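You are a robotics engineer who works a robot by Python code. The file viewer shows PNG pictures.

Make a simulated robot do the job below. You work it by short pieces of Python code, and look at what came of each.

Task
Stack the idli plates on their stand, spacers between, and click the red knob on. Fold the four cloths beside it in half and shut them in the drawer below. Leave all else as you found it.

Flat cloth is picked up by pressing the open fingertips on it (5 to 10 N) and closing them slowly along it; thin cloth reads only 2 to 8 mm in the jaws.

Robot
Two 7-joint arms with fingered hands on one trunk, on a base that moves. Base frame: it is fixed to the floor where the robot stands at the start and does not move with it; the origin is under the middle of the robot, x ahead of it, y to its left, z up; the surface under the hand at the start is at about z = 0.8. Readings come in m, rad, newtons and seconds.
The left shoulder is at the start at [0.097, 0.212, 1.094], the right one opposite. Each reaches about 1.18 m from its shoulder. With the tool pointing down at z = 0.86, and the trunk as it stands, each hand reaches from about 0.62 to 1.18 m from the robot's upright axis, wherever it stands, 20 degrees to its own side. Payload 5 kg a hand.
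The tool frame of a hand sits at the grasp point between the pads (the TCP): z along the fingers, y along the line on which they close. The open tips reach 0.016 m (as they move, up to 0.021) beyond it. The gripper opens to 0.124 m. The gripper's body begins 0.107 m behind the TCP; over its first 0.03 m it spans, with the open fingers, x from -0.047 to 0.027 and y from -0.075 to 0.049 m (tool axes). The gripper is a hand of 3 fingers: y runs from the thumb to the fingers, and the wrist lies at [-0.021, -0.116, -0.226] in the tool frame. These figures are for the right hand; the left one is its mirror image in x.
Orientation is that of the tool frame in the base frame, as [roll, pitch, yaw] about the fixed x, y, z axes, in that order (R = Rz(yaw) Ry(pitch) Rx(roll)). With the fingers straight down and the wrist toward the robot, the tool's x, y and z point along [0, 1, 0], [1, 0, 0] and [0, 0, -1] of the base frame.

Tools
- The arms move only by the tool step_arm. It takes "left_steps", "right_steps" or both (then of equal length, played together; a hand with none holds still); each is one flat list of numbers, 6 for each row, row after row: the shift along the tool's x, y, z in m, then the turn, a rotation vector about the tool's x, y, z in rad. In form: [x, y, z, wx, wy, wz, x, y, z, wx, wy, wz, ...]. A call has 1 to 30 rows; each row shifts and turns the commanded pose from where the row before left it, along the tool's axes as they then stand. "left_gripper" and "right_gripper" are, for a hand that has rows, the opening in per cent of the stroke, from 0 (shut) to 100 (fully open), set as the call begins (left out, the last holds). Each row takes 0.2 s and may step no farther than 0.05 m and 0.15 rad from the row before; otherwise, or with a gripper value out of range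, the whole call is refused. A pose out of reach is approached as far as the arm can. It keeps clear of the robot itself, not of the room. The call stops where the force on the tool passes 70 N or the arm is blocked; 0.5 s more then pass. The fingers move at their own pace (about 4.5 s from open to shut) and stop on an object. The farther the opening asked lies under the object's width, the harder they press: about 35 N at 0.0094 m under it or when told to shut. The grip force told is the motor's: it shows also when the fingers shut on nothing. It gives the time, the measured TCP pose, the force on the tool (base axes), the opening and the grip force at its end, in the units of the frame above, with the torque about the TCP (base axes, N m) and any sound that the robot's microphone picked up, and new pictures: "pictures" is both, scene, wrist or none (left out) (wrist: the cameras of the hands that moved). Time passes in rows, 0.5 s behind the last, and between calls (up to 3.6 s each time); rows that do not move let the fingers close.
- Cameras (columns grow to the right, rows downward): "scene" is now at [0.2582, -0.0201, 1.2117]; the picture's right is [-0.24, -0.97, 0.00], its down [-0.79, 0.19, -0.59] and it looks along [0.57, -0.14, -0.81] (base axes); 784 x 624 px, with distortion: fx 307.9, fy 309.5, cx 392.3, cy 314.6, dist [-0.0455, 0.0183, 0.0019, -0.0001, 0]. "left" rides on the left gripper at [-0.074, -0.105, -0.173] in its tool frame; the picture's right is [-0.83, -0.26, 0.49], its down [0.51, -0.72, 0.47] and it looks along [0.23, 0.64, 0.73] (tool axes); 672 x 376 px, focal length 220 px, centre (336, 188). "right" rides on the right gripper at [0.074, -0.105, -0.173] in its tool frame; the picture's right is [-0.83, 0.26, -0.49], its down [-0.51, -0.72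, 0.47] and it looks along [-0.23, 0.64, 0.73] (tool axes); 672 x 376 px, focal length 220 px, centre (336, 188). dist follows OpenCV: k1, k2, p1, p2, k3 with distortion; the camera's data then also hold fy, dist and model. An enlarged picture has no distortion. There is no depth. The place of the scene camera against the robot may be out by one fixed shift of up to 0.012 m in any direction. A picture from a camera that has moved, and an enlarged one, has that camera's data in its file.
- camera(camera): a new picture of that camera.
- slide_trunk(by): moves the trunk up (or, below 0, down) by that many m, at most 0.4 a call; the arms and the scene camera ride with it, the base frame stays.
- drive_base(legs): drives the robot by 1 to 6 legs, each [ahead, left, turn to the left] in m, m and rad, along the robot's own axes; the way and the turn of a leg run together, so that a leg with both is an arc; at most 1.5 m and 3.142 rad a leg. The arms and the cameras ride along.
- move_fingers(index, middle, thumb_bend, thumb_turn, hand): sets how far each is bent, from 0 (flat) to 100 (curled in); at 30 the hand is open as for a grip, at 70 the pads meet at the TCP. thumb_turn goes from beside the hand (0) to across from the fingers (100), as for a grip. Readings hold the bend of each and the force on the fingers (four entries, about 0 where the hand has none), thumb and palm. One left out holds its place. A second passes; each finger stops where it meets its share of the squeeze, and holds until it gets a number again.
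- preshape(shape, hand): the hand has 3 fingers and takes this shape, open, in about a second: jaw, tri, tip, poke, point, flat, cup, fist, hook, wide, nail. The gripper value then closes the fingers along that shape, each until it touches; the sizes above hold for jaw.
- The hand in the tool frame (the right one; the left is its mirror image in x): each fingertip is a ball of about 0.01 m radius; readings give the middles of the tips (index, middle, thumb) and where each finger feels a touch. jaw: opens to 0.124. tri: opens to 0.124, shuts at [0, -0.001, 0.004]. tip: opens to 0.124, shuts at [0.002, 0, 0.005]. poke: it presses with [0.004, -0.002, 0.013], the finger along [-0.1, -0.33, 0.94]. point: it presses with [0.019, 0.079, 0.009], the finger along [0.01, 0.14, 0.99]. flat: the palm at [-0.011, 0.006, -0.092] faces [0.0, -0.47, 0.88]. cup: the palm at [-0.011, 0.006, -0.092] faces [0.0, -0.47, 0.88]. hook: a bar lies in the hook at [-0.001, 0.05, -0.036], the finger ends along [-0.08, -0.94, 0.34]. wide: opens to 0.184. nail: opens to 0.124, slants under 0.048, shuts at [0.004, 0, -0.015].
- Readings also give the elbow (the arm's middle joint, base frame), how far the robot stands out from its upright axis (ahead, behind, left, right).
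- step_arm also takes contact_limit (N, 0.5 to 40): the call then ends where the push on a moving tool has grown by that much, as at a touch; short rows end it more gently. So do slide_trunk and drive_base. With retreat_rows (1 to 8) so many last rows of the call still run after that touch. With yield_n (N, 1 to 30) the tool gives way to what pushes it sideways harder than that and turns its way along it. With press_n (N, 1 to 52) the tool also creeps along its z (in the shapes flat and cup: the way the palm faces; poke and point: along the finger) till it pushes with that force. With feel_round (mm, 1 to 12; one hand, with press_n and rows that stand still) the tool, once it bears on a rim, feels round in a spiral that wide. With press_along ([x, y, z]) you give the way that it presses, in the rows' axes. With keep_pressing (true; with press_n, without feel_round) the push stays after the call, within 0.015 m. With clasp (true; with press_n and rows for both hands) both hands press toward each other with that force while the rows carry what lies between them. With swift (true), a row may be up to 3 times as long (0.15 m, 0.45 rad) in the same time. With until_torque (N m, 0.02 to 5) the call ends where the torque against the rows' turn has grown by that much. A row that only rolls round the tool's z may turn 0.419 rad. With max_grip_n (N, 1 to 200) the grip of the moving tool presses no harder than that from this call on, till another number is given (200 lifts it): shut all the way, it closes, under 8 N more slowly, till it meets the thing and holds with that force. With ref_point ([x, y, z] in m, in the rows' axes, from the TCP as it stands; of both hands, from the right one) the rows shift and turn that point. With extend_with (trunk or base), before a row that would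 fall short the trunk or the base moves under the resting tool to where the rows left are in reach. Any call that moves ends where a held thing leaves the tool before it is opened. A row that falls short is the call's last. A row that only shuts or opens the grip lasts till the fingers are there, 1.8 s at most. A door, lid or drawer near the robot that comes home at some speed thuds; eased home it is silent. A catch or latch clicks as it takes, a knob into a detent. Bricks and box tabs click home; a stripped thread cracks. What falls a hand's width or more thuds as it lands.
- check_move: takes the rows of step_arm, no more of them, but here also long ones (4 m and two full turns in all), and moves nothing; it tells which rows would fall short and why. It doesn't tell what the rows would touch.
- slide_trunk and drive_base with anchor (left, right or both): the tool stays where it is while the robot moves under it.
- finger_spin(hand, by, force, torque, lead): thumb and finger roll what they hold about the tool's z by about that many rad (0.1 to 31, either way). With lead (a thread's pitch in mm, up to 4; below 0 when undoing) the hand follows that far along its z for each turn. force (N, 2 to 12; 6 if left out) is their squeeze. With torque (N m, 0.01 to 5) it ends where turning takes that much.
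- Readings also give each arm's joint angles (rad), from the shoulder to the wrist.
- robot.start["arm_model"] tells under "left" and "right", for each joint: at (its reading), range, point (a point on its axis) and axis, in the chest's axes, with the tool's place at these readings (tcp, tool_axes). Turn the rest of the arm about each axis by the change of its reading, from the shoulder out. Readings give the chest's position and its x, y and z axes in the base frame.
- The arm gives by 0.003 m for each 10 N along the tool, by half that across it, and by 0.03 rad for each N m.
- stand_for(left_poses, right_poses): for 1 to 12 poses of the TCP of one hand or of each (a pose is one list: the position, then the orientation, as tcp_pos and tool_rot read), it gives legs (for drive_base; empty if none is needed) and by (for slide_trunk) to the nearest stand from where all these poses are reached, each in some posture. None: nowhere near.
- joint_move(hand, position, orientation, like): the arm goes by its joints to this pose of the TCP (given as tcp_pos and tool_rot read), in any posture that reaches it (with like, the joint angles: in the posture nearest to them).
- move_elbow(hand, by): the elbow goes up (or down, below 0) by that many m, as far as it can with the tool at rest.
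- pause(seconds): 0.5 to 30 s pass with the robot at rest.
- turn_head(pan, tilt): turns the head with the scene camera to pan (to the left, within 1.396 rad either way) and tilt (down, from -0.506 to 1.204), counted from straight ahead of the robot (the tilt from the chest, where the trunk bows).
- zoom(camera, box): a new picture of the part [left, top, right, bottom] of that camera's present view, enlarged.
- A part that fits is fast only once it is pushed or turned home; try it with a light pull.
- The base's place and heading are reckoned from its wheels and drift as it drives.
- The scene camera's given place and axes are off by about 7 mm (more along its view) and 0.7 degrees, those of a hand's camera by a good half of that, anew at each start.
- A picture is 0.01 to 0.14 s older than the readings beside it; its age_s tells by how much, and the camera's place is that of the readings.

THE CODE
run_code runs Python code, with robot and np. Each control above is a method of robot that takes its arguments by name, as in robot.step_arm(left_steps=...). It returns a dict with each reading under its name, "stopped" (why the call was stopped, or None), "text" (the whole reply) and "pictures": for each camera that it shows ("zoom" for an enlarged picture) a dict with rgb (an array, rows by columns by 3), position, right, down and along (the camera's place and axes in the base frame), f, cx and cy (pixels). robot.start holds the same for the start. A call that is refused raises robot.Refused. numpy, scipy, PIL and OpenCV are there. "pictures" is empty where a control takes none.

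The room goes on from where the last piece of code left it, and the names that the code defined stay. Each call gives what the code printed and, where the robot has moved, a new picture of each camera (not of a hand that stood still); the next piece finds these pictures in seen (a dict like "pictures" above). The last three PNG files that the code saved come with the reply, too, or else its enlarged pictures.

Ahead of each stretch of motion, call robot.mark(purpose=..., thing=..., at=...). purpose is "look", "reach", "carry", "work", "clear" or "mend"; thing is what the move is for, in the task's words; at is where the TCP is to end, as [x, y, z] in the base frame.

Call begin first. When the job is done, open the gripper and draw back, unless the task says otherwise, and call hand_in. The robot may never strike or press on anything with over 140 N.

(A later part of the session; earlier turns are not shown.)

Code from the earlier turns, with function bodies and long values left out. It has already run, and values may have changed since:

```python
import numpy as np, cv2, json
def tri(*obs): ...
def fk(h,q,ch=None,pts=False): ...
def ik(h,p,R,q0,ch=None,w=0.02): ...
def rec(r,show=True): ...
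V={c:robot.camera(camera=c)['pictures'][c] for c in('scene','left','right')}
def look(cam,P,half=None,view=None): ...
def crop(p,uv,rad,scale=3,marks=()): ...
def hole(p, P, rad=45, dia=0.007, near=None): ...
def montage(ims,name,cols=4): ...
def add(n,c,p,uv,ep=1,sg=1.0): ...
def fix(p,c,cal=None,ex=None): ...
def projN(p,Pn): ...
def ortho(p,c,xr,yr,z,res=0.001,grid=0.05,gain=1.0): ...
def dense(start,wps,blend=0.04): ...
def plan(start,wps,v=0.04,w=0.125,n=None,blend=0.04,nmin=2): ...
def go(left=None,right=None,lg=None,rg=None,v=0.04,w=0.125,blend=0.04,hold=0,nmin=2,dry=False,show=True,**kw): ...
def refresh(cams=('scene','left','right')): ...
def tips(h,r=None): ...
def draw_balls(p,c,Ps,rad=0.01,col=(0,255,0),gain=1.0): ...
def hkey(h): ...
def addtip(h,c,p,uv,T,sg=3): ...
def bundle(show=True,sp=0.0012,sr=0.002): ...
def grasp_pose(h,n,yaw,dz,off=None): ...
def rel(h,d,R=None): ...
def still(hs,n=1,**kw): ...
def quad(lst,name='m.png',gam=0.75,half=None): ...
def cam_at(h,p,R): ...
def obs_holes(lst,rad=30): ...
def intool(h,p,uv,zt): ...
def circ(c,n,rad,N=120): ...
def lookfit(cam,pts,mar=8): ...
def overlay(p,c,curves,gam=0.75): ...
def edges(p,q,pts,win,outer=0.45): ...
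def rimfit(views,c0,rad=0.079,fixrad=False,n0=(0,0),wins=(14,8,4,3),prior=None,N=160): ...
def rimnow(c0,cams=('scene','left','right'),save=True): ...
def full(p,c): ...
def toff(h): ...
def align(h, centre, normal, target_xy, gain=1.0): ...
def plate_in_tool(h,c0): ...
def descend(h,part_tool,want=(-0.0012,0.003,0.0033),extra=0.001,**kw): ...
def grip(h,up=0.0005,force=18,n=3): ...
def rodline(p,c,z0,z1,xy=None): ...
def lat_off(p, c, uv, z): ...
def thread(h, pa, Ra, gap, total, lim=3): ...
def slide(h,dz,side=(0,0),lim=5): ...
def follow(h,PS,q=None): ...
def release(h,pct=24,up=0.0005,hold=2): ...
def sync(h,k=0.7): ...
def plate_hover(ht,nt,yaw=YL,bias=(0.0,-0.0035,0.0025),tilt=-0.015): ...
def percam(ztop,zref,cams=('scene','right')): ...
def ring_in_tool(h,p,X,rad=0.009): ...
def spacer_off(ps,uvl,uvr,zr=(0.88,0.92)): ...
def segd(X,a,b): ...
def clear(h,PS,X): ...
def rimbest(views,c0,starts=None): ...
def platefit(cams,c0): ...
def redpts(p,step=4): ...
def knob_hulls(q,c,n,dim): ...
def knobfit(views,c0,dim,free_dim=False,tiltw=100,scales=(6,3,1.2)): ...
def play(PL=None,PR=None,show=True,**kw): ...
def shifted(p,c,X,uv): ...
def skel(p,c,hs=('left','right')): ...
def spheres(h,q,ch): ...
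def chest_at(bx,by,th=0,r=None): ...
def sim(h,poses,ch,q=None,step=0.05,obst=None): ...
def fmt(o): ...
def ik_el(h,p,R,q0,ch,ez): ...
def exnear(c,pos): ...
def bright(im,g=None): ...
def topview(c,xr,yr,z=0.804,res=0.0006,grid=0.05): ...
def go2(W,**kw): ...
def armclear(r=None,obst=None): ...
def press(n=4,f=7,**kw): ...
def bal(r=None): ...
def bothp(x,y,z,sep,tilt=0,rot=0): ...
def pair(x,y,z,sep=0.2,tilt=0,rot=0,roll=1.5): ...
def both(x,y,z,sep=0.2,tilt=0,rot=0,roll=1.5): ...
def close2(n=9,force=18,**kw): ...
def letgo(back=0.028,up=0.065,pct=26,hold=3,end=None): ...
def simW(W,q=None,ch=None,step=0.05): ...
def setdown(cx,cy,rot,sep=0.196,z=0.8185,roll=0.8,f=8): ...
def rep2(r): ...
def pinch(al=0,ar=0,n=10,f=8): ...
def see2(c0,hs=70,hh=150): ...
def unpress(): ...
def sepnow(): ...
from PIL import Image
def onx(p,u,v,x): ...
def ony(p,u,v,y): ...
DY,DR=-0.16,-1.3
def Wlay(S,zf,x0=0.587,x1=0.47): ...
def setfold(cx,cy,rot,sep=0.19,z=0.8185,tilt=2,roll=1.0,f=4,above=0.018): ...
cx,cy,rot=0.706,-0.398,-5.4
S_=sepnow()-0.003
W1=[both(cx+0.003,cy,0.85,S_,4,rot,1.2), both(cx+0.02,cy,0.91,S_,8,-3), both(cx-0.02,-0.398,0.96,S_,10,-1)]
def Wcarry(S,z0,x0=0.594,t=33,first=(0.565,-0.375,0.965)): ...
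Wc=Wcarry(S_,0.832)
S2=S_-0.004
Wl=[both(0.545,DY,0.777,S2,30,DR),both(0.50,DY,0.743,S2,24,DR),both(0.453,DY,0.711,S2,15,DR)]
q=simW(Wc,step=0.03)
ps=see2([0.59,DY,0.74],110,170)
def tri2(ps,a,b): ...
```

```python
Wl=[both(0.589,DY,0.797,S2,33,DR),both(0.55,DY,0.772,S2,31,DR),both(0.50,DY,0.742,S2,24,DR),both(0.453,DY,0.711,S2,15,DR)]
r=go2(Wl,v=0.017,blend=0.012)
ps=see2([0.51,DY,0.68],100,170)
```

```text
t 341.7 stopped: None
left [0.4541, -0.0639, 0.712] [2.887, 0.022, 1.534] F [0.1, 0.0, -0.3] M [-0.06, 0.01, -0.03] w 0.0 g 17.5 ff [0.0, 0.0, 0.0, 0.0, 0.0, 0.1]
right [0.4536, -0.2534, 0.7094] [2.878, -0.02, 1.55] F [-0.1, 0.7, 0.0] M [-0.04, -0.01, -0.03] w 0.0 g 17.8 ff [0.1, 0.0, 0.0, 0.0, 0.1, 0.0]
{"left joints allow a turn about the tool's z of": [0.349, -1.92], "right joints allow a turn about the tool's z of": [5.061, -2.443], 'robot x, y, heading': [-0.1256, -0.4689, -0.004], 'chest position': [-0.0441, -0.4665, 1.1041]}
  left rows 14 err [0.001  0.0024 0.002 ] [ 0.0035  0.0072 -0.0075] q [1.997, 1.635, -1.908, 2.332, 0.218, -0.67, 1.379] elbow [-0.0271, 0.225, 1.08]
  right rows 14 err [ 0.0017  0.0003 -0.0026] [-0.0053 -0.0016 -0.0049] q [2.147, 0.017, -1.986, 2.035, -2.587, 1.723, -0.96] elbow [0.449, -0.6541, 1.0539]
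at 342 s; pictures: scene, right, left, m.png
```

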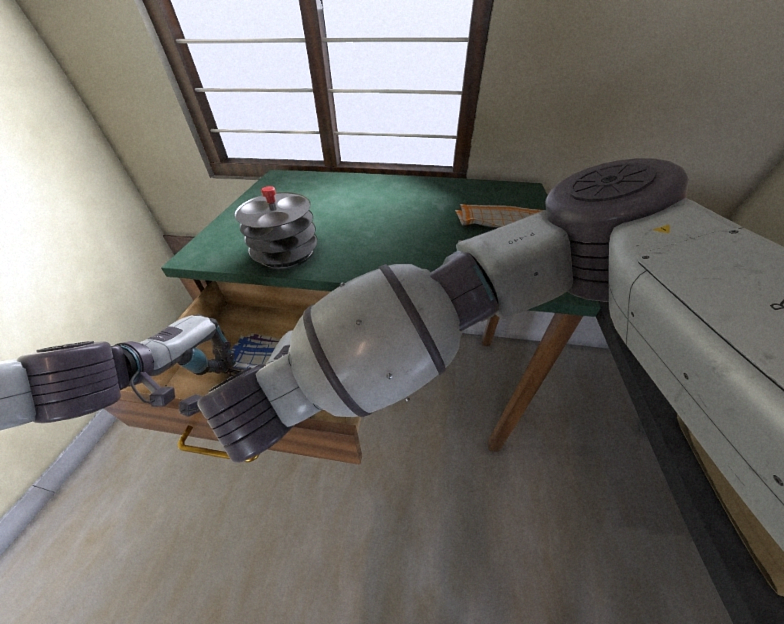

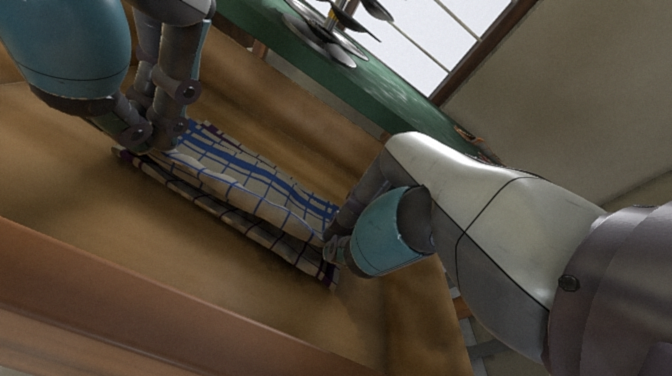

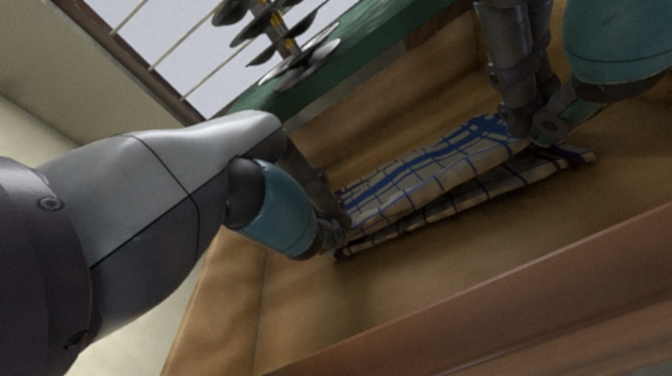

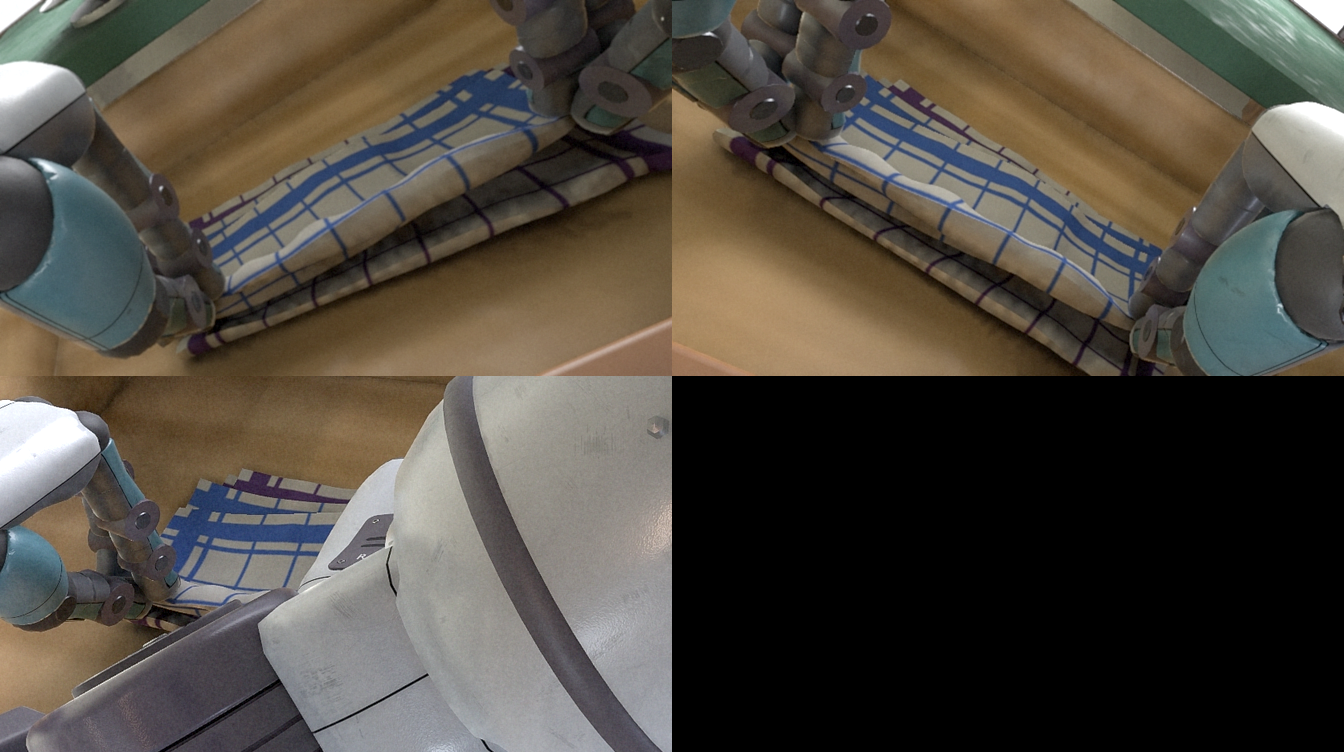

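```python
E=both(0.48,-0.18,0.82,0.19,4,DR)
robot.mark(purpose='clear',thing='blue cloth',at=[0.48,-0.18,0.82])
r=letgo(back=0.008,end=E)
def pile(z):
    refresh()
    o=topview('right',(0.38,0.64),(-0.33,0.01),z=z,res=0.0005)
    o2=topview('left',(0.38,0.64),(-0.33,0.01),z=z,res=0.0005)
    o3=topview('scene',(0.38,0.64),(-0.33,0.01),z=z,res=0.0005)
    montage([o,o2,o3],'tv.png',2)
pile(0.678)
```

```text
t 344.5 stopped: None
left [0.4814, -0.081, 0.8206] [3.074, 0.024, 1.545] F [-0.2, 0.1, 0.1] M [-0.02, -0.02, 0.0] w 0.0311 g 0.0 ff [0.0, 0.1, 0.0, 0.1, 0.0, 0.0]
right [0.4799, -0.2777, 0.8194] [3.063, -0.017, 1.544] F [-0.2, 0.6, -0.1] M [-0.11, -0.04, -0.07] w 0.0322 g 0.0 ff [0.1, 0.0, 0.0, 0.1, 0.1, 0.1]
{"left joints allow a turn about the tool's z of": [3.84, -1.92], "right joints allow a turn about the tool's z of": [4.538, -1.396], 'robot x, y, heading': [-0.1256, -0.4689, -0.004], 'chest position': [-0.0443, -0.4666, 1.1041]}
  left err [0.0012 0.001  0.0016] [ 0.0022  0.0022 -0.0013] q [2.098, 1.573, -1.616, 2.321, 0.929, -0.955, 0.939] elbow [0.007, 0.224, 1.087]
  right err [ 0.0011  0.0003 -0.0016] [-0.0093 -0.0085 -0.0061] q [2.269, 0.164, -1.763, 2.061, -2.274, 1.637, -1.173] elbow [0.4492, -0.722, 1.12]
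at 345 s; pictures: scene, right, left, tv.png
```

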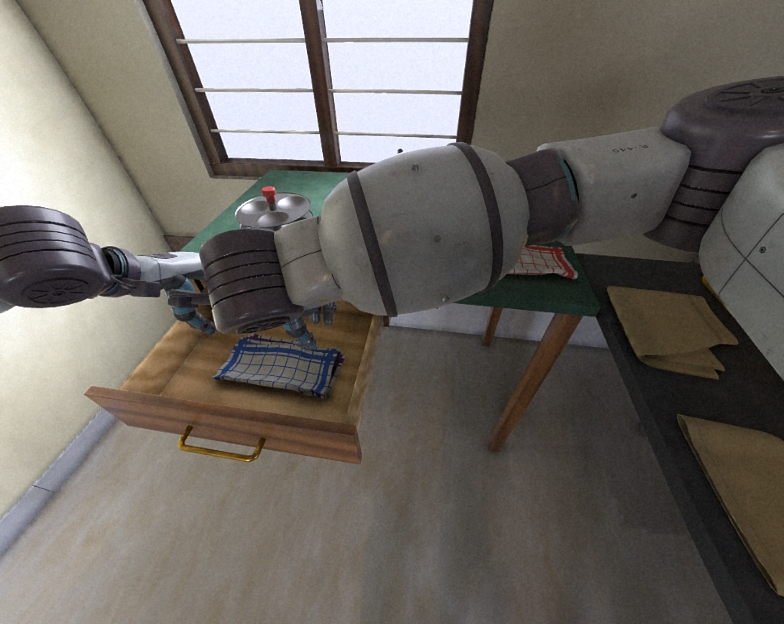

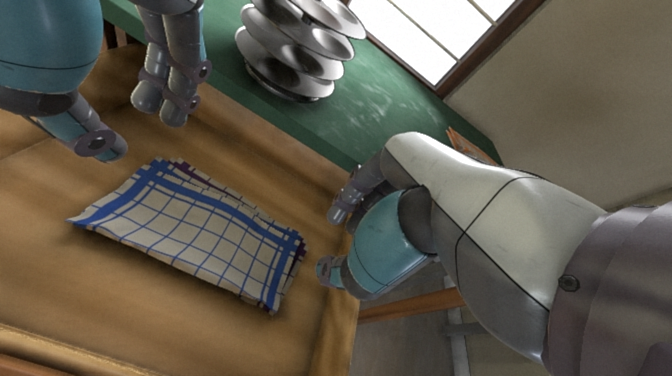

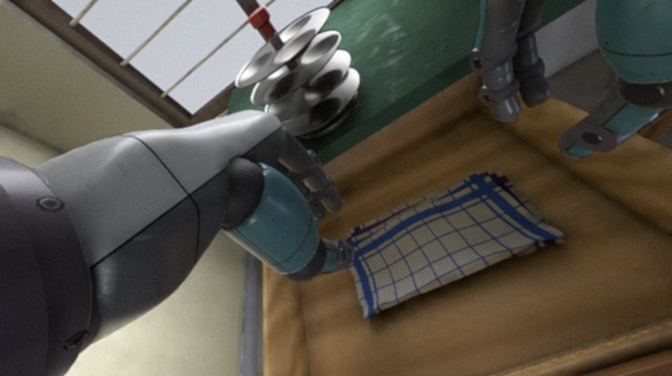

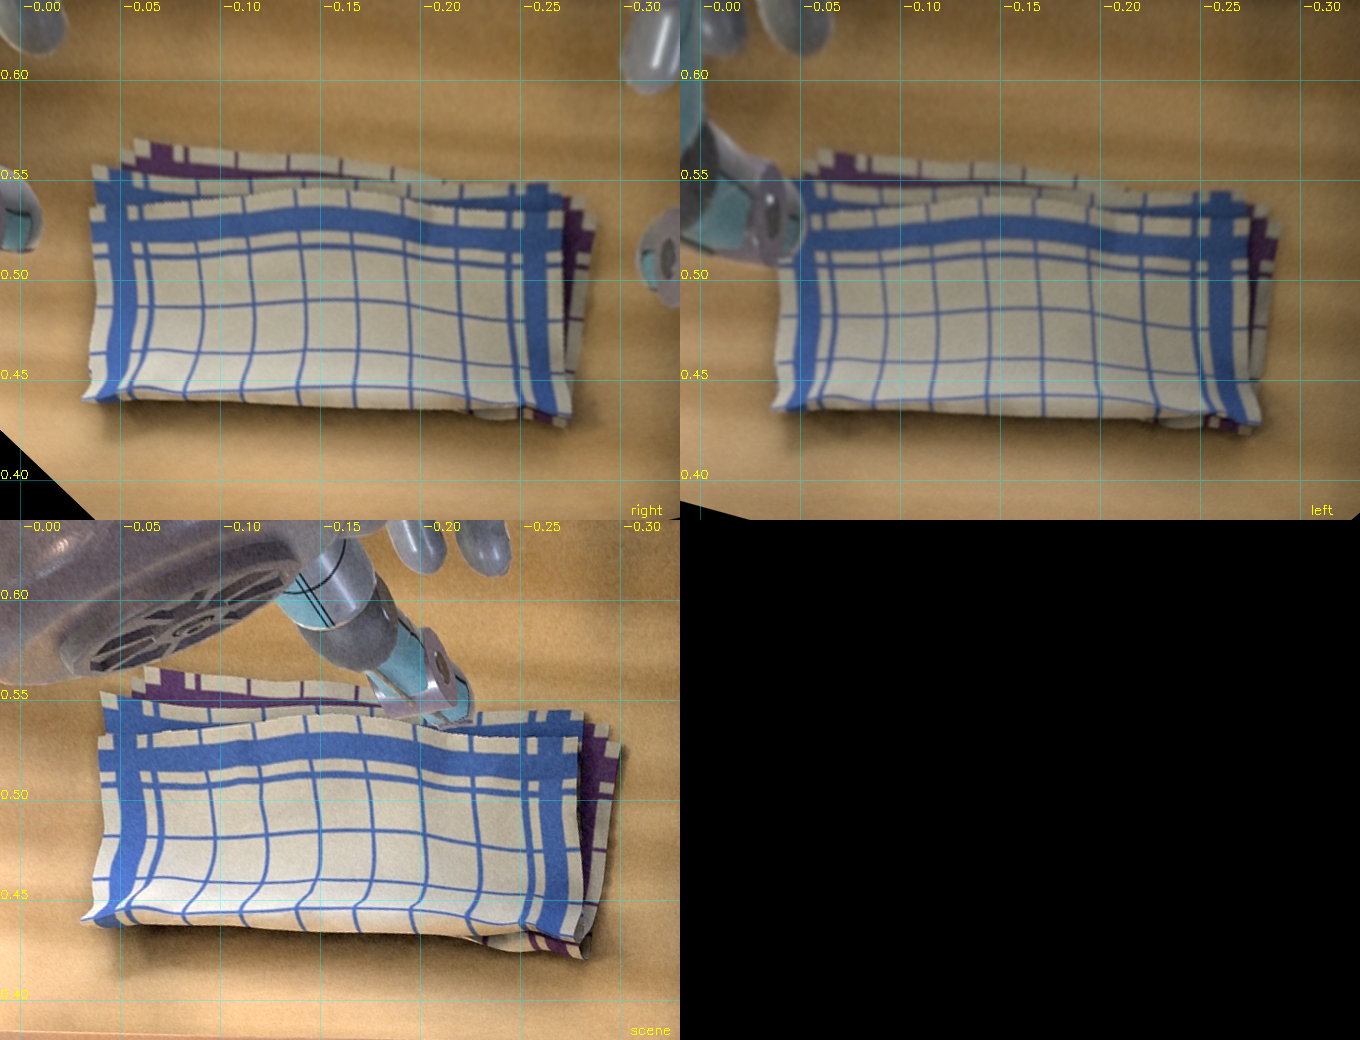

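```python
def pilez(pts,z):
    # pts: the same feature read in the right, left, scene top views at height z -> 3D point
    C=[np.array(full(V[c],c)['position']) for c in('right','left','scene')]
    A=np.zeros((3,3));b=np.zeros(3)
    for o,p in zip(C,pts):
        d=np.r_[p,z]-o;d/=np.linalg.norm(d);M=np.eye(3)-np.outer(d,d);A+=M;b+=M@o
    return np.linalg.solve(A,b)
def rd(u,v,k,x1=0.64,y1=0.01,res=0.0005,W=680,H=520):
    return (x1-(v-(H if k==2 else 0))*res, y1-(u-(W if k==1 else 0))*res)
for pts in (((82,401),(771,409),(80,921)),((188,388),(877,398),(183,908)),((360,387),(1042,397),(353,908)),((476,396),(1153,404),(467,919)),((572,416),(1261,424),(585,938)),((358,300),(1041,310),(372,830)),((353,190),(1030,197),(362,716))):
    print(pilez([rd(*p,k) for k,p in enumerate(pts)],0.678))
```

```text
[ 0.4347 -0.0378  0.6881]
[ 0.44   -0.0897  0.69  ]
[ 0.442  -0.1705  0.6854]
[ 0.4385 -0.2261  0.6829]
[ 0.4315 -0.2801  0.6745]
[ 0.4917 -0.17    0.6677]
[ 0.5494 -0.1656  0.6677]
at 345 s; pictures: none, as the robot has not moved
```

```python
Wb=[both(0.52,-0.33,0.87,0.19,3,-2),both(0.62,-0.60,0.885,0.19,2,-1),both(0.70,-0.665,0.862,0.19,1,0,1.0)]
simW(Wb,step=0.03)
robot.mark(purpose='reach',thing='red cloth',at=[0.70,-0.665,0.817])
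r=go2(Wb,v=0.04,lg=40,rg=40,blend=0.06)
def survey(c0,xr,yr,z=0.81):
    refresh();c0=np.array(c0)
    pl=look('left',c0,half=170);pr=look('right',c0,half=170);ps_=look('scene',c0,half=70)
    montage([bright(pl['rgb']),bright(pr['rgb'])],'m.png',2)
    Image.fromarray(bright(ps_['rgb'])).save('s.png')
    montage([topview(c,xr,yr,z=z,res=0.0005) for c in('right','left','scene')],'tv.png',2)
    return full(pl,'left'),full(pr,'right'),full(ps_,'scene')
L,Rr,Sc=survey([0.72,-0.665,0.81],(0.63,0.87),(-0.83,-0.50))
```

```text
left c0.08 e0.000 m0.17(j4) el[0.17 0.18 1.09] | c0.10 e0.000 m0.54(j6) el[ 0.4  -0.04  1.1 ] | c0.19 e0.000 m0.60(j6) el[ 0.43 -0.12  1.08]
right c0.17 e0.000 m0.30(j4) el[ 0.4  -0.89  1.15] | c0.27 e0.000 m0.43(j4) el[ 0.23 -1.08  1.14] | c0.47 e0.000 m0.61(j1) el[ 0.24 -1.07  1.13]
t 348.2 stopped: None
left [0.6971, -0.5666, 0.8588] [3.128, 0.007, 1.569] F [0.2, -0.1, 0.1] M [0.02, 0.04, 0.01] w 0.0473 g 0.0 ff [0.0, 0.0, 0.0, 0.0, 0.0, 0.1]
right [0.7004, -0.7641, 0.863] [3.119, -0.014, 1.562] F [-0.1, 0.4, 0.0] M [-0.06, -0.03, -0.04] w 0.049 g 0.0 ff [0.0, 0.0, 0.1, 0.1, 0.1, 0.1]
{"left joints allow a turn about the tool's z of": [3.665, -2.094], "right joints allow a turn about the tool's z of": [5.585, -0.524], 'robot x, y, heading': [-0.1256, -0.4689, -0.004], 'chest position': [-0.044, -0.4668, 1.1033]}
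  left rows 16 err [-0.0009  0.0004 -0.0022] [ 0.0105  0.0039 -0.0015] q [2.176, 0.351, -1.564, 1.67, 0.908, -1.414, 1.372] elbow [0.4339, -0.125, 1.0819]
  right rows 16 err [-0.0006 -0.0011  0.    ] [-0.0035 -0.0051 -0.0092] q [2.356, 1.037, -1.789, 1.834, -2.046, 1.026, -2.168] elbow [0.2429, -1.073, 1.1271]
at 348 s; pictures: scene, right, left, m.png, s.png, tv.png
```

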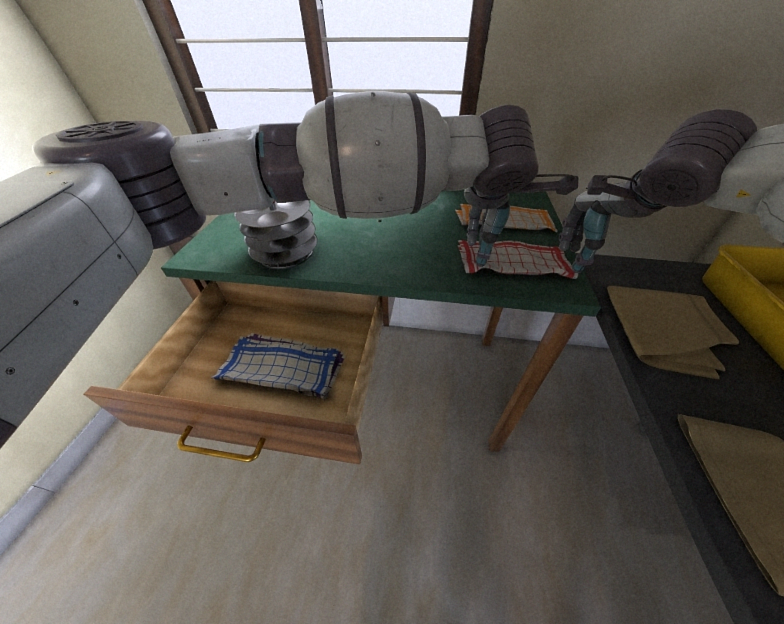

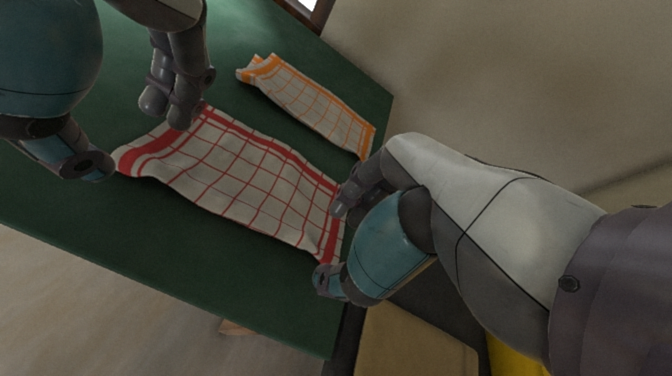

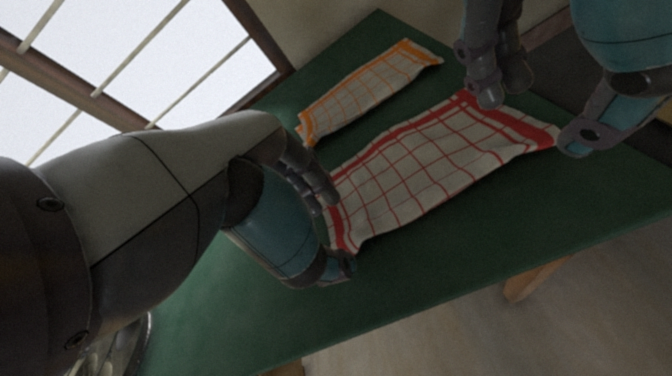

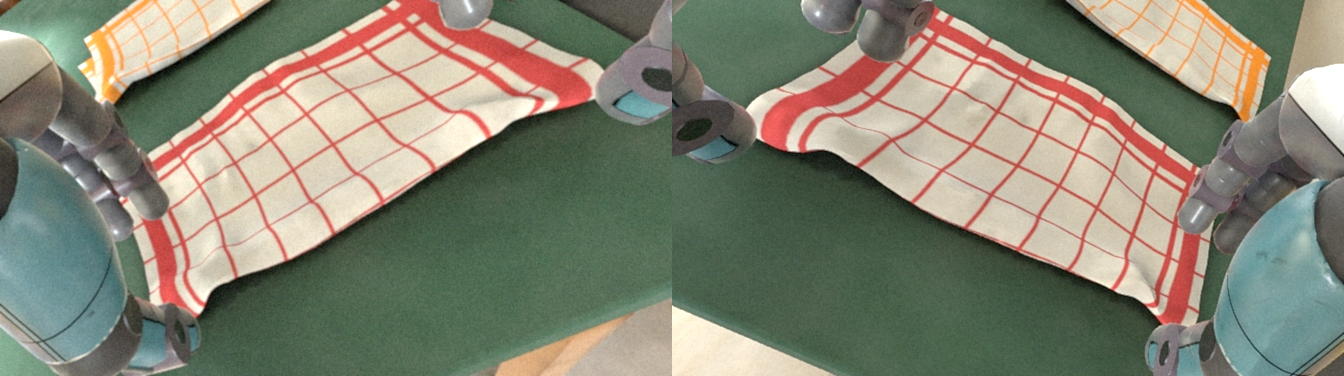

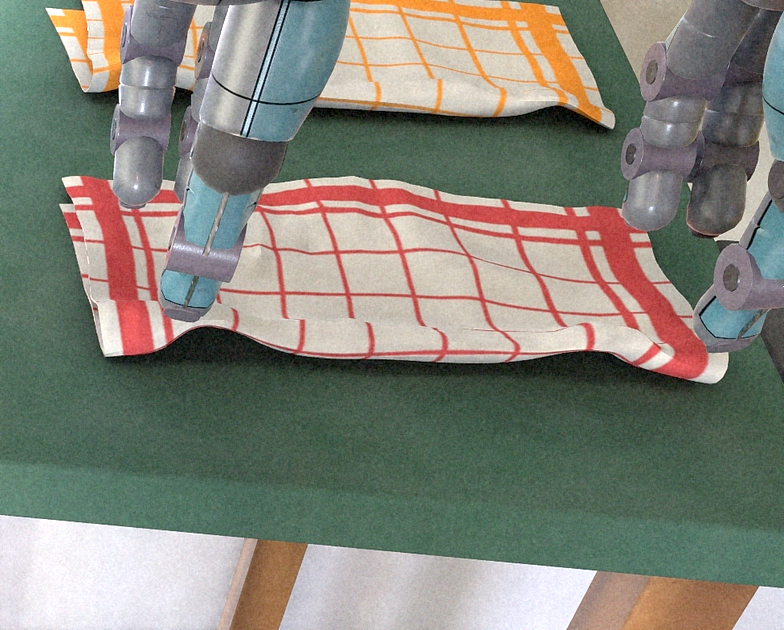

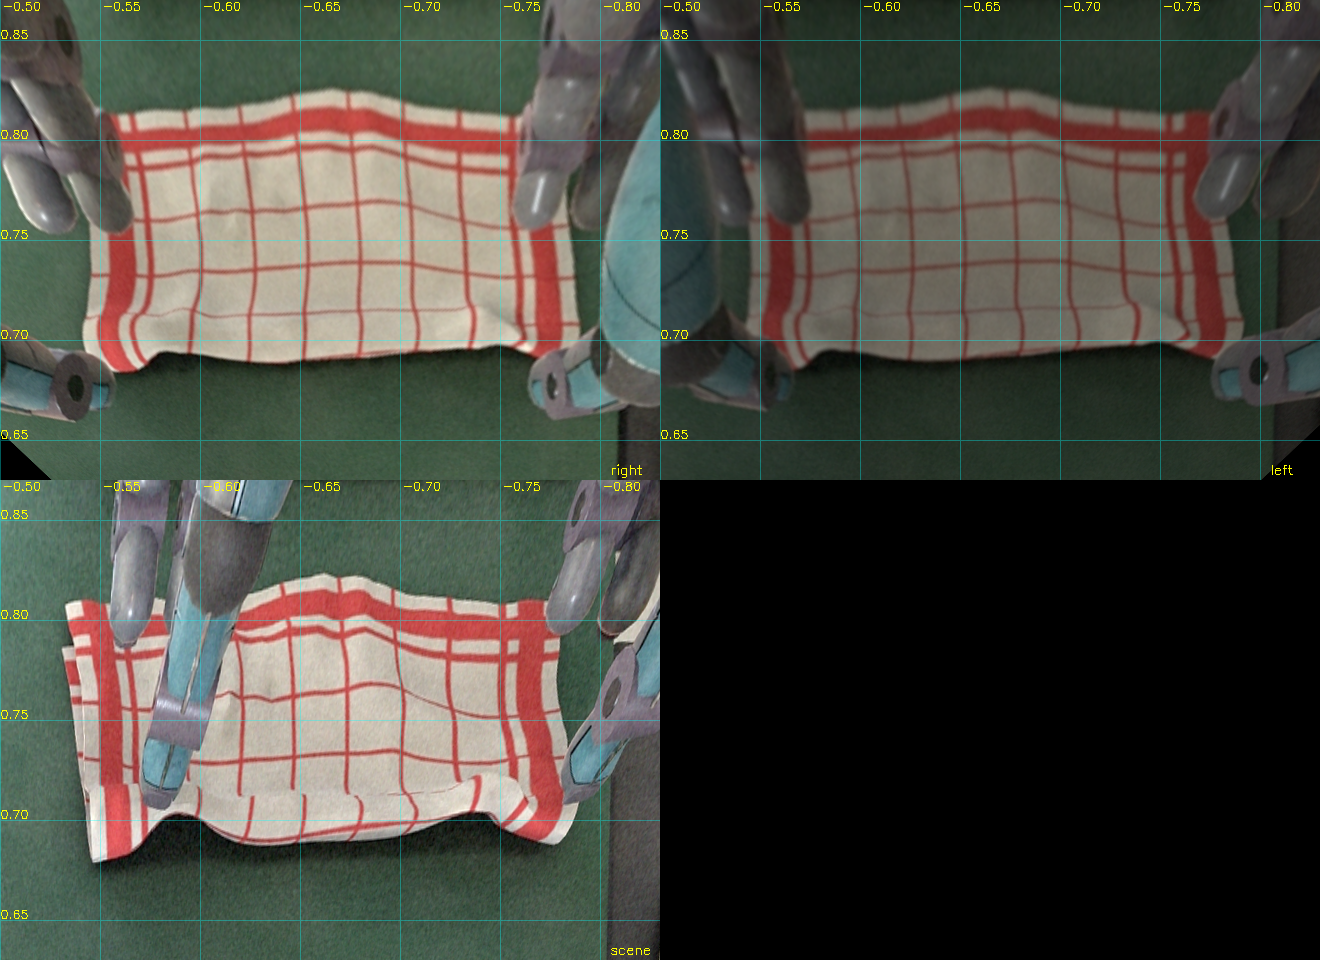

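```python
cx,cy,rot=0.6965,-0.665,0.6
r=setfold(cx,cy,rot,sep=0.186,roll=2.0,tilt=1.5)
ps=see2([cx,cy,0.81],65,170)
```

```text
left [0.6929, -0.5683, 0.8153] [3.122, 0.026, 1.577] F [1.1, 0.0, 3.1] cop -0.009 w 0.0479 g 0.1 ff [0.1, 0.1, 0.0, 0.0, 1.5, 0.0] tips [[-0.0085, 0.0339, 0.0047], [0.016, 0.0348, 0.005], [0.0006, -0.0361, 0.0024]]
right [0.6971, -0.7612, 0.8186] [3.115, -0.03, 1.581] F [-0.1, -0.3, 5.1] cop -0.0315 w 0.049 g 0.0 ff [0.0, 0.0, 0.1, 0.0, 5.1, 0.0] tips [[0.009, 0.0341, 0.0047], [-0.0154, 0.0357, 0.0051], [0.0001, -0.0356, 0.0041]]
at 351 s; pictures: scene, right, left, m.png
```

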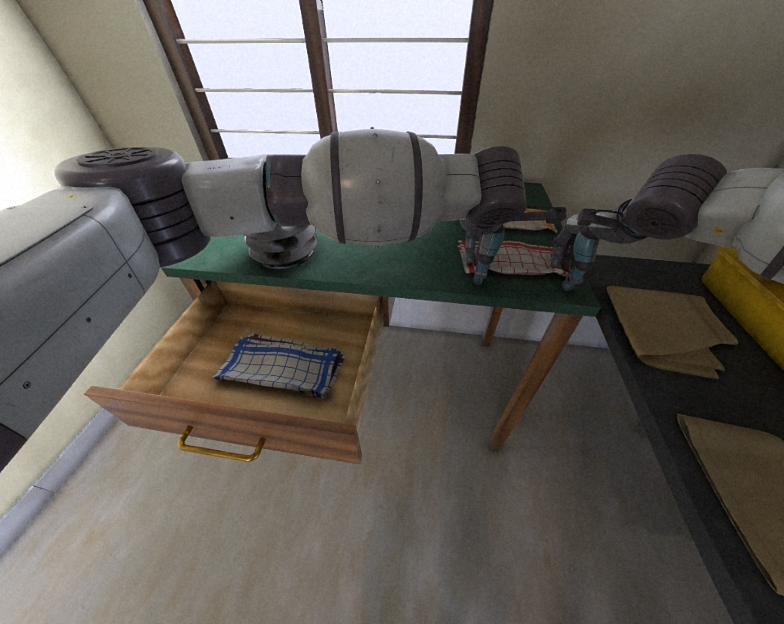

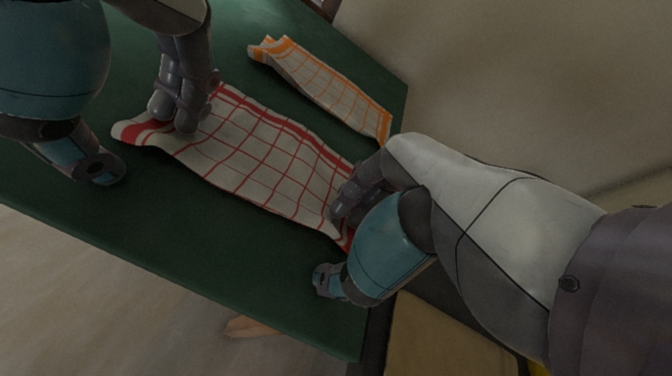

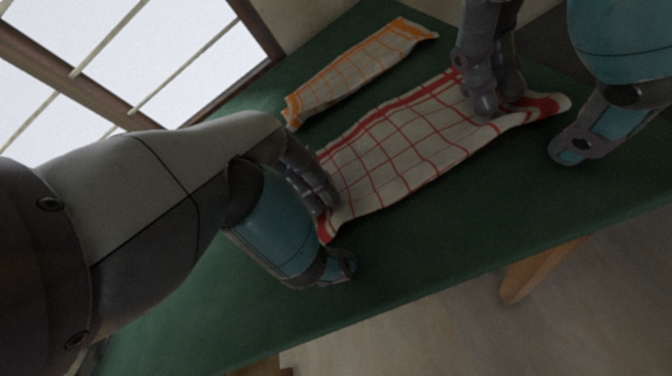

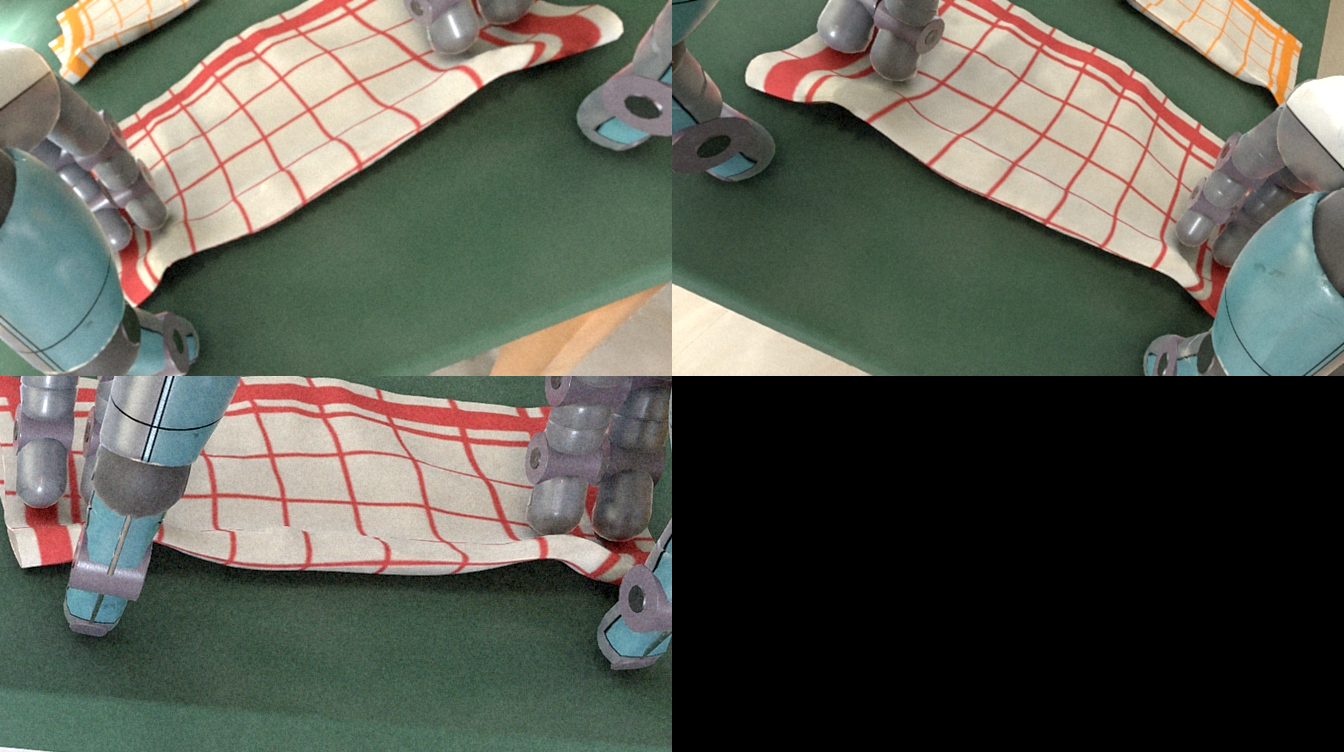

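```python
r=rec(robot.step_arm(left_steps=[0,0,0,0.0,0,0]+[0.0]*6*10,right_steps=[0,0,0,0.010,0,0]+[0.0]*6*10,press_n=3,left_gripper=0,right_gripper=0,max_grip_n=7.5),False);rep2(r)
ps=see2([cx,cy,0.81],65,170)
```

```text
left [0.6927, -0.568, 0.816] [3.115, 0.026, 1.575] F [-0.1, -0.4, 3.7] cop -0.0188 w 0.0 g 7.5 ff [0.0, 0.0, 0.0, 0.1, 3.1, 0.0] tips [[-0.0083, 0.0033, 0.0051], [0.0159, 0.0021, 0.0042], [-0.0004, -0.0128, 0.0057]]
right [0.6981, -0.762, 0.819] [3.117, -0.029, 1.58] F [1.0, -0.7, 3.5] cop 0.0037 w 0.0 g 7.8 ff [0.0, 0.0, 0.0, 0.1, 0.3, 0.1] tips [[0.0078, 0.0037, 0.005], [-0.0144, 0.0033, 0.0046], [-0.0012, -0.013, 0.0043]]
at 353 s; pictures: scene, right, left, m.png
```

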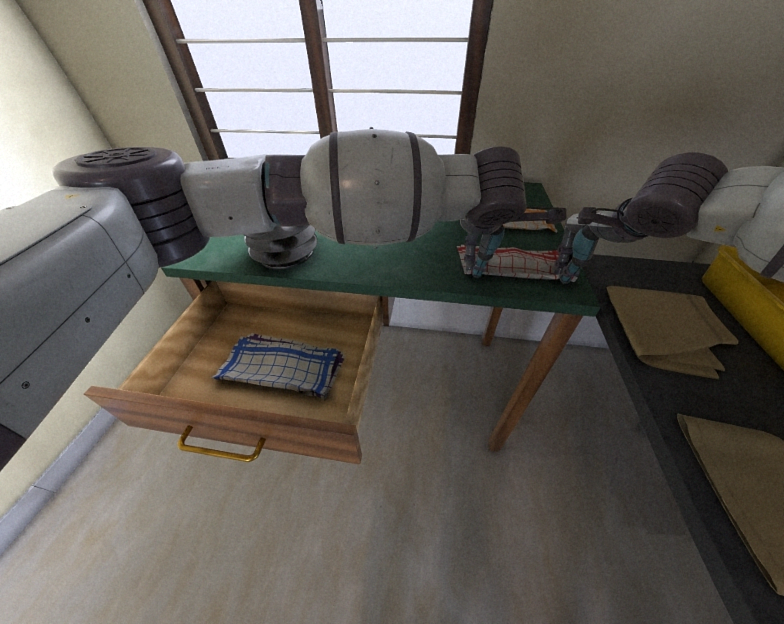

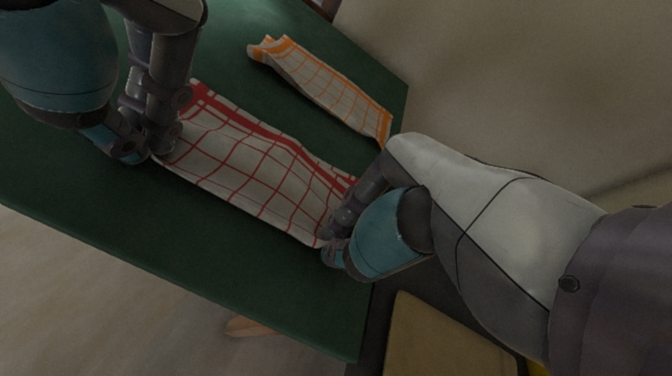

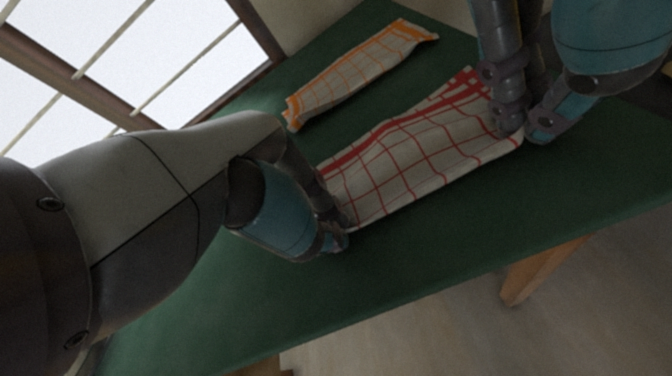

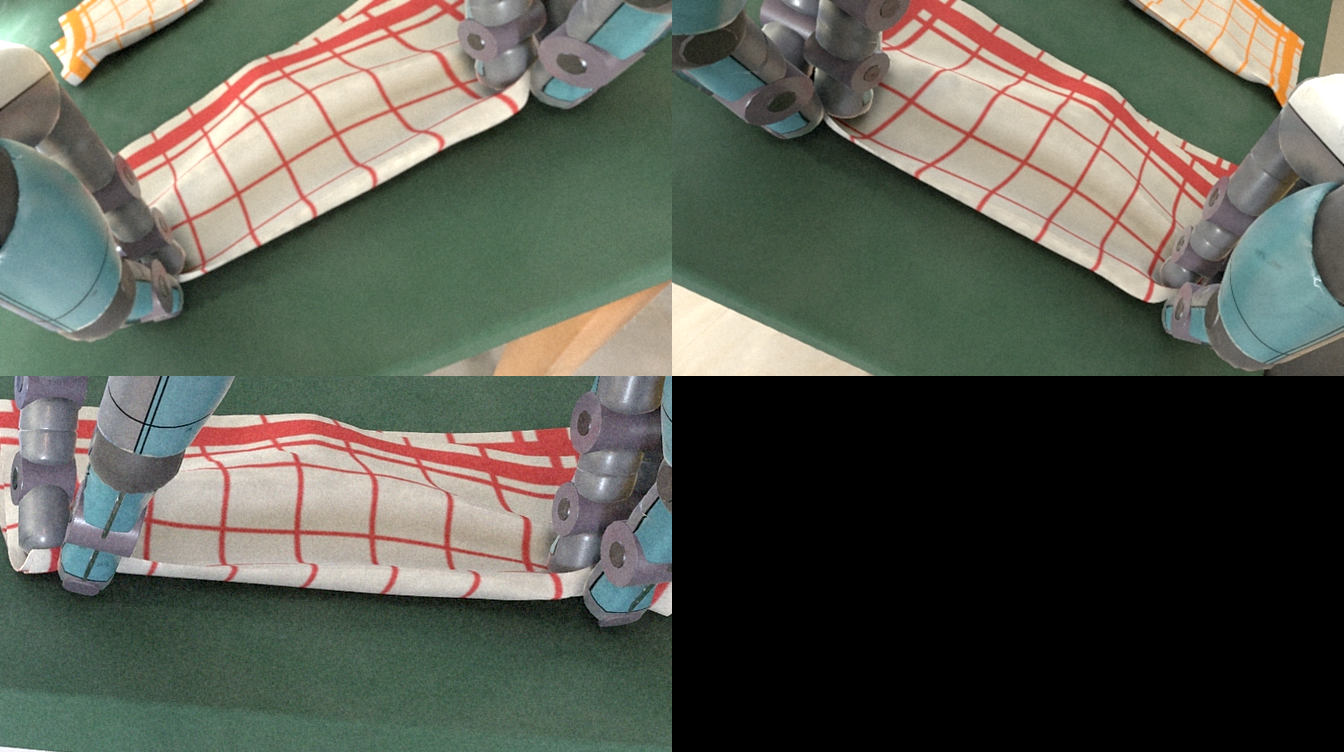

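```python
r=close2(2,18)
unpress(); S_=sepnow()-0.003;print(S_)
W1=[both(cx+0.003,cy,0.85,S_,4,rot,2), both(cx+0.018,cy,0.91,S_,8,0,2), both(cx-0.01,-0.62,0.965,S_,10,-1,2)]
robot.mark(purpose='carry',thing='red cloth',at=[0.465,DY,0.72])
r=go2(W1,v=0.022)
ps=see2([cx-0.01,-0.62,0.90],100,170)
```

```text
left [0.6927, -0.5678, 0.8159] [0.1, -1.8, 3.8] w 0.0 g 17.9 [[-0.0062, 0.005, 0.0054], [0.0152, 0.004, 0.0039], [0.0017, -0.011, 0.0039]]
right [0.6983, -0.7616, 0.8188] [1.5, -0.2, 3.0] w 0.0 g 18.0 [[0.0078, 0.0037, 0.005], [-0.016, 0.0023, 0.004], [-0.0015, -0.0128, 0.0041]]
0.1848179970077416
t 356.7 stopped: None
left [0.686, -0.5243, 0.9645] [2.972, 0.039, 1.547] F [0.0, -0.2, -0.4] M [0.01, -0.02, 0.04] w 0.0 g 18.0 ff [0.1, 0.0, 0.0, 0.0, 0.0, 0.0]
right [0.6864, -0.7153, 0.9658] [2.972, -0.031, 1.562] F [-0.3, 0.3, 0.0] M [-0.05, -0.04, -0.03] w 0.0 g 17.9 ff [0.0, 0.1, 0.1, 0.0, 0.1, 0.0]
{"left joints allow a turn about the tool's z of": [4.014, -1.92], "right joints allow a turn about the tool's z of": [5.411, -0.524], 'robot x, y, heading': [-0.1256, -0.4689, -0.004], 'chest position': [-0.0444, -0.4665, 1.1049]}
  left rows 10 err [-0.0001  0.0003  0.0005] [-0.0045  0.0051 -0.0005] q [2.267, 0.476, -1.501, 1.841, 0.869, -1.44, 1.384] elbow [0.4119, -0.067, 1.1269]
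  right rows 10 err [ 0.0005  0.0001 -0.0002] [-0.0033  0.0051  0.0028] q [2.431, 1.035, -1.7, 1.965, -2.119, 1.121, -2.042] elbow [0.2391, -1.0719, 1.153]
at 357 s; pictures: scene, right, left, m.png
```

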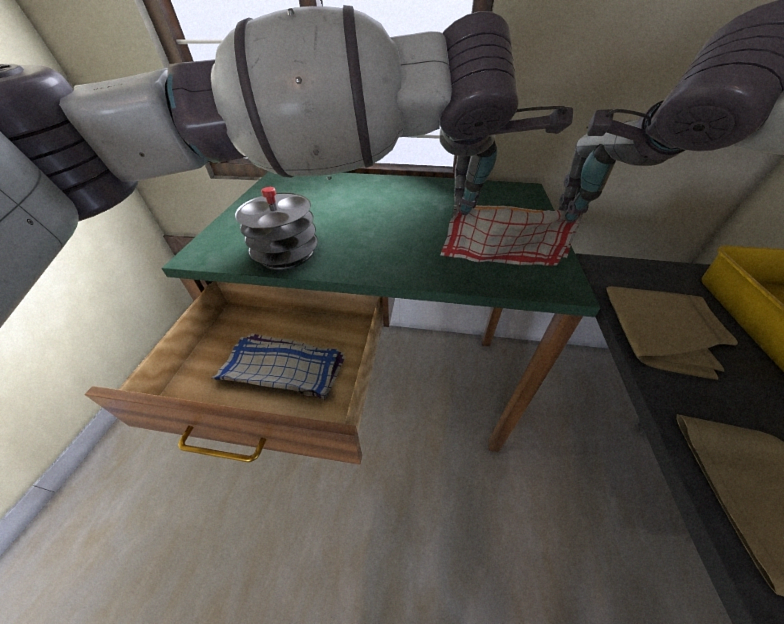

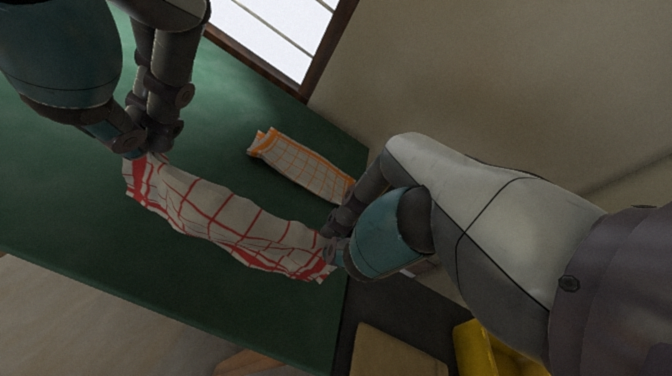

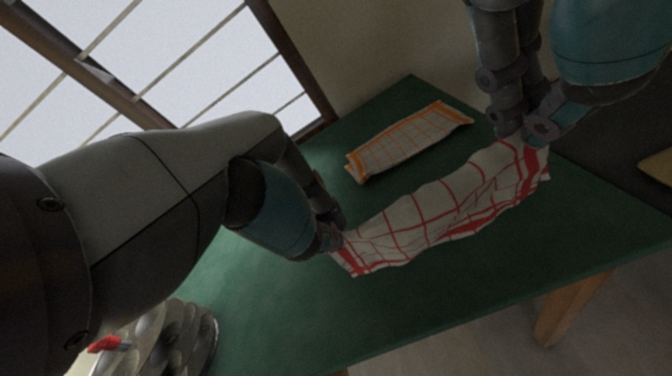

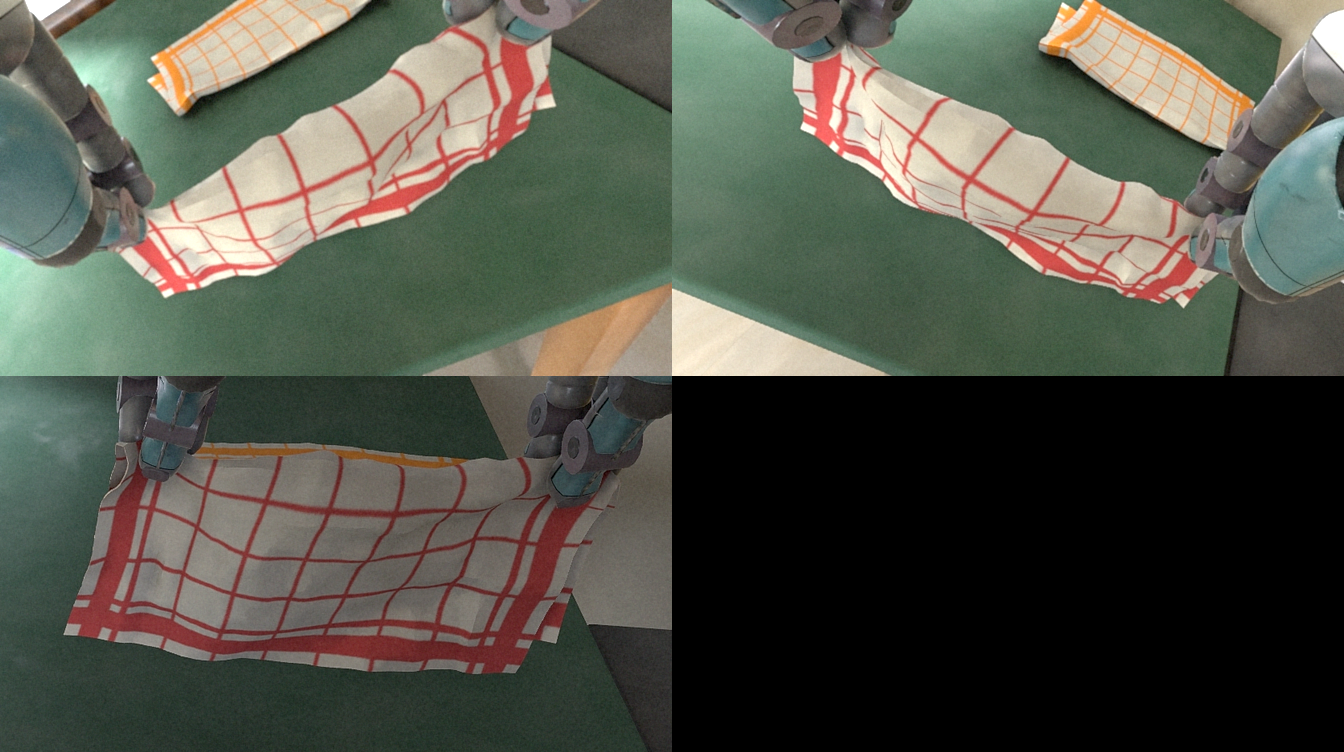

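```python
def Wcarry(S,z0,x0=0.594,t=33,first=(0.57,-0.38,0.965),roll=2): return [both(*first,S,10,0,roll),both(0.545,-0.19,0.94,S-0.002,15,DR,roll),both(0.567,DY,0.885,S-0.003,25,DR,roll),both(x0,DY,z0,S-0.004,t,DR,roll)]
Wc=Wcarry(S_,0.825);S2=S_-0.004
q=simW(Wc,step=0.03)
r=go2(Wc,v=0.034,blend=0.05)
ps=see2([0.59,DY,0.74],110,170)
```

```text
left c0.14 e0.000 m0.23(j4) el[0.23 0.15 1.11] | c0.08 e0.000 m0.23(j4) el[0.04 0.22 1.1 ] | c0.05 e0.000 m0.25(j4) el[0.01 0.22 1.09] | c0.04 e0.000 m0.31(j4) el[0.03 0.22 1.07]
right c0.29 e0.000 m0.32(j4) el[ 0.36 -0.94  1.19] | c0.14 e0.000 m0.36(j6) el[ 0.44 -0.74  1.19] | c0.09 e0.000 m0.32(j5) el[ 0.45 -0.7   1.16] | c0.08 e0.000 m0.10(j5) el[ 0.45 -0.68  1.12]
t 361.7 stopped: None
left [0.5953, -0.0671, 0.8224] [2.567, 0.034, 1.528] F [0.1, 0.0, 0.1] M [-0.01, 0.09, 0.0] w 0.0 g 18.4 ff [0.1, 0.0, 0.0, 0.0, 0.0, 0.0]
right [0.5935, -0.2528, 0.8258] [2.567, -0.031, 1.57] F [-0.4, 0.0, 0.4] M [-0.03, 0.04, -0.01] w 0.0 g 17.9 ff [0.1, 0.0, 0.0, 0.0, 0.1, 0.1]
{"left joints allow a turn about the tool's z of": [0.349, -2.094], "right joints allow a turn about the tool's z of": [5.061, -2.094], 'robot x, y, heading': [-0.1256, -0.4689, -0.004], 'chest position': [-0.0444, -0.4668, 1.104]}
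  left rows 19 err [ 0.0012 -0.0005 -0.0016] [-0.0047  0.0018 -0.0011] q [1.866, 1.51, -1.583, 2.196, 0.014, -0.637, 1.58] elbow [0.0339, 0.2201, 1.071]
  right rows 19 err [ 0.0006  0.0006 -0.0002] [0.0017 0.0016 0.0029] q [2.297, 0.066, -1.972, 1.927, -2.758, 1.663, -1.066] elbow [0.4499, -0.677, 1.127]
at 362 s; pictures: scene, right, left, m.png
```

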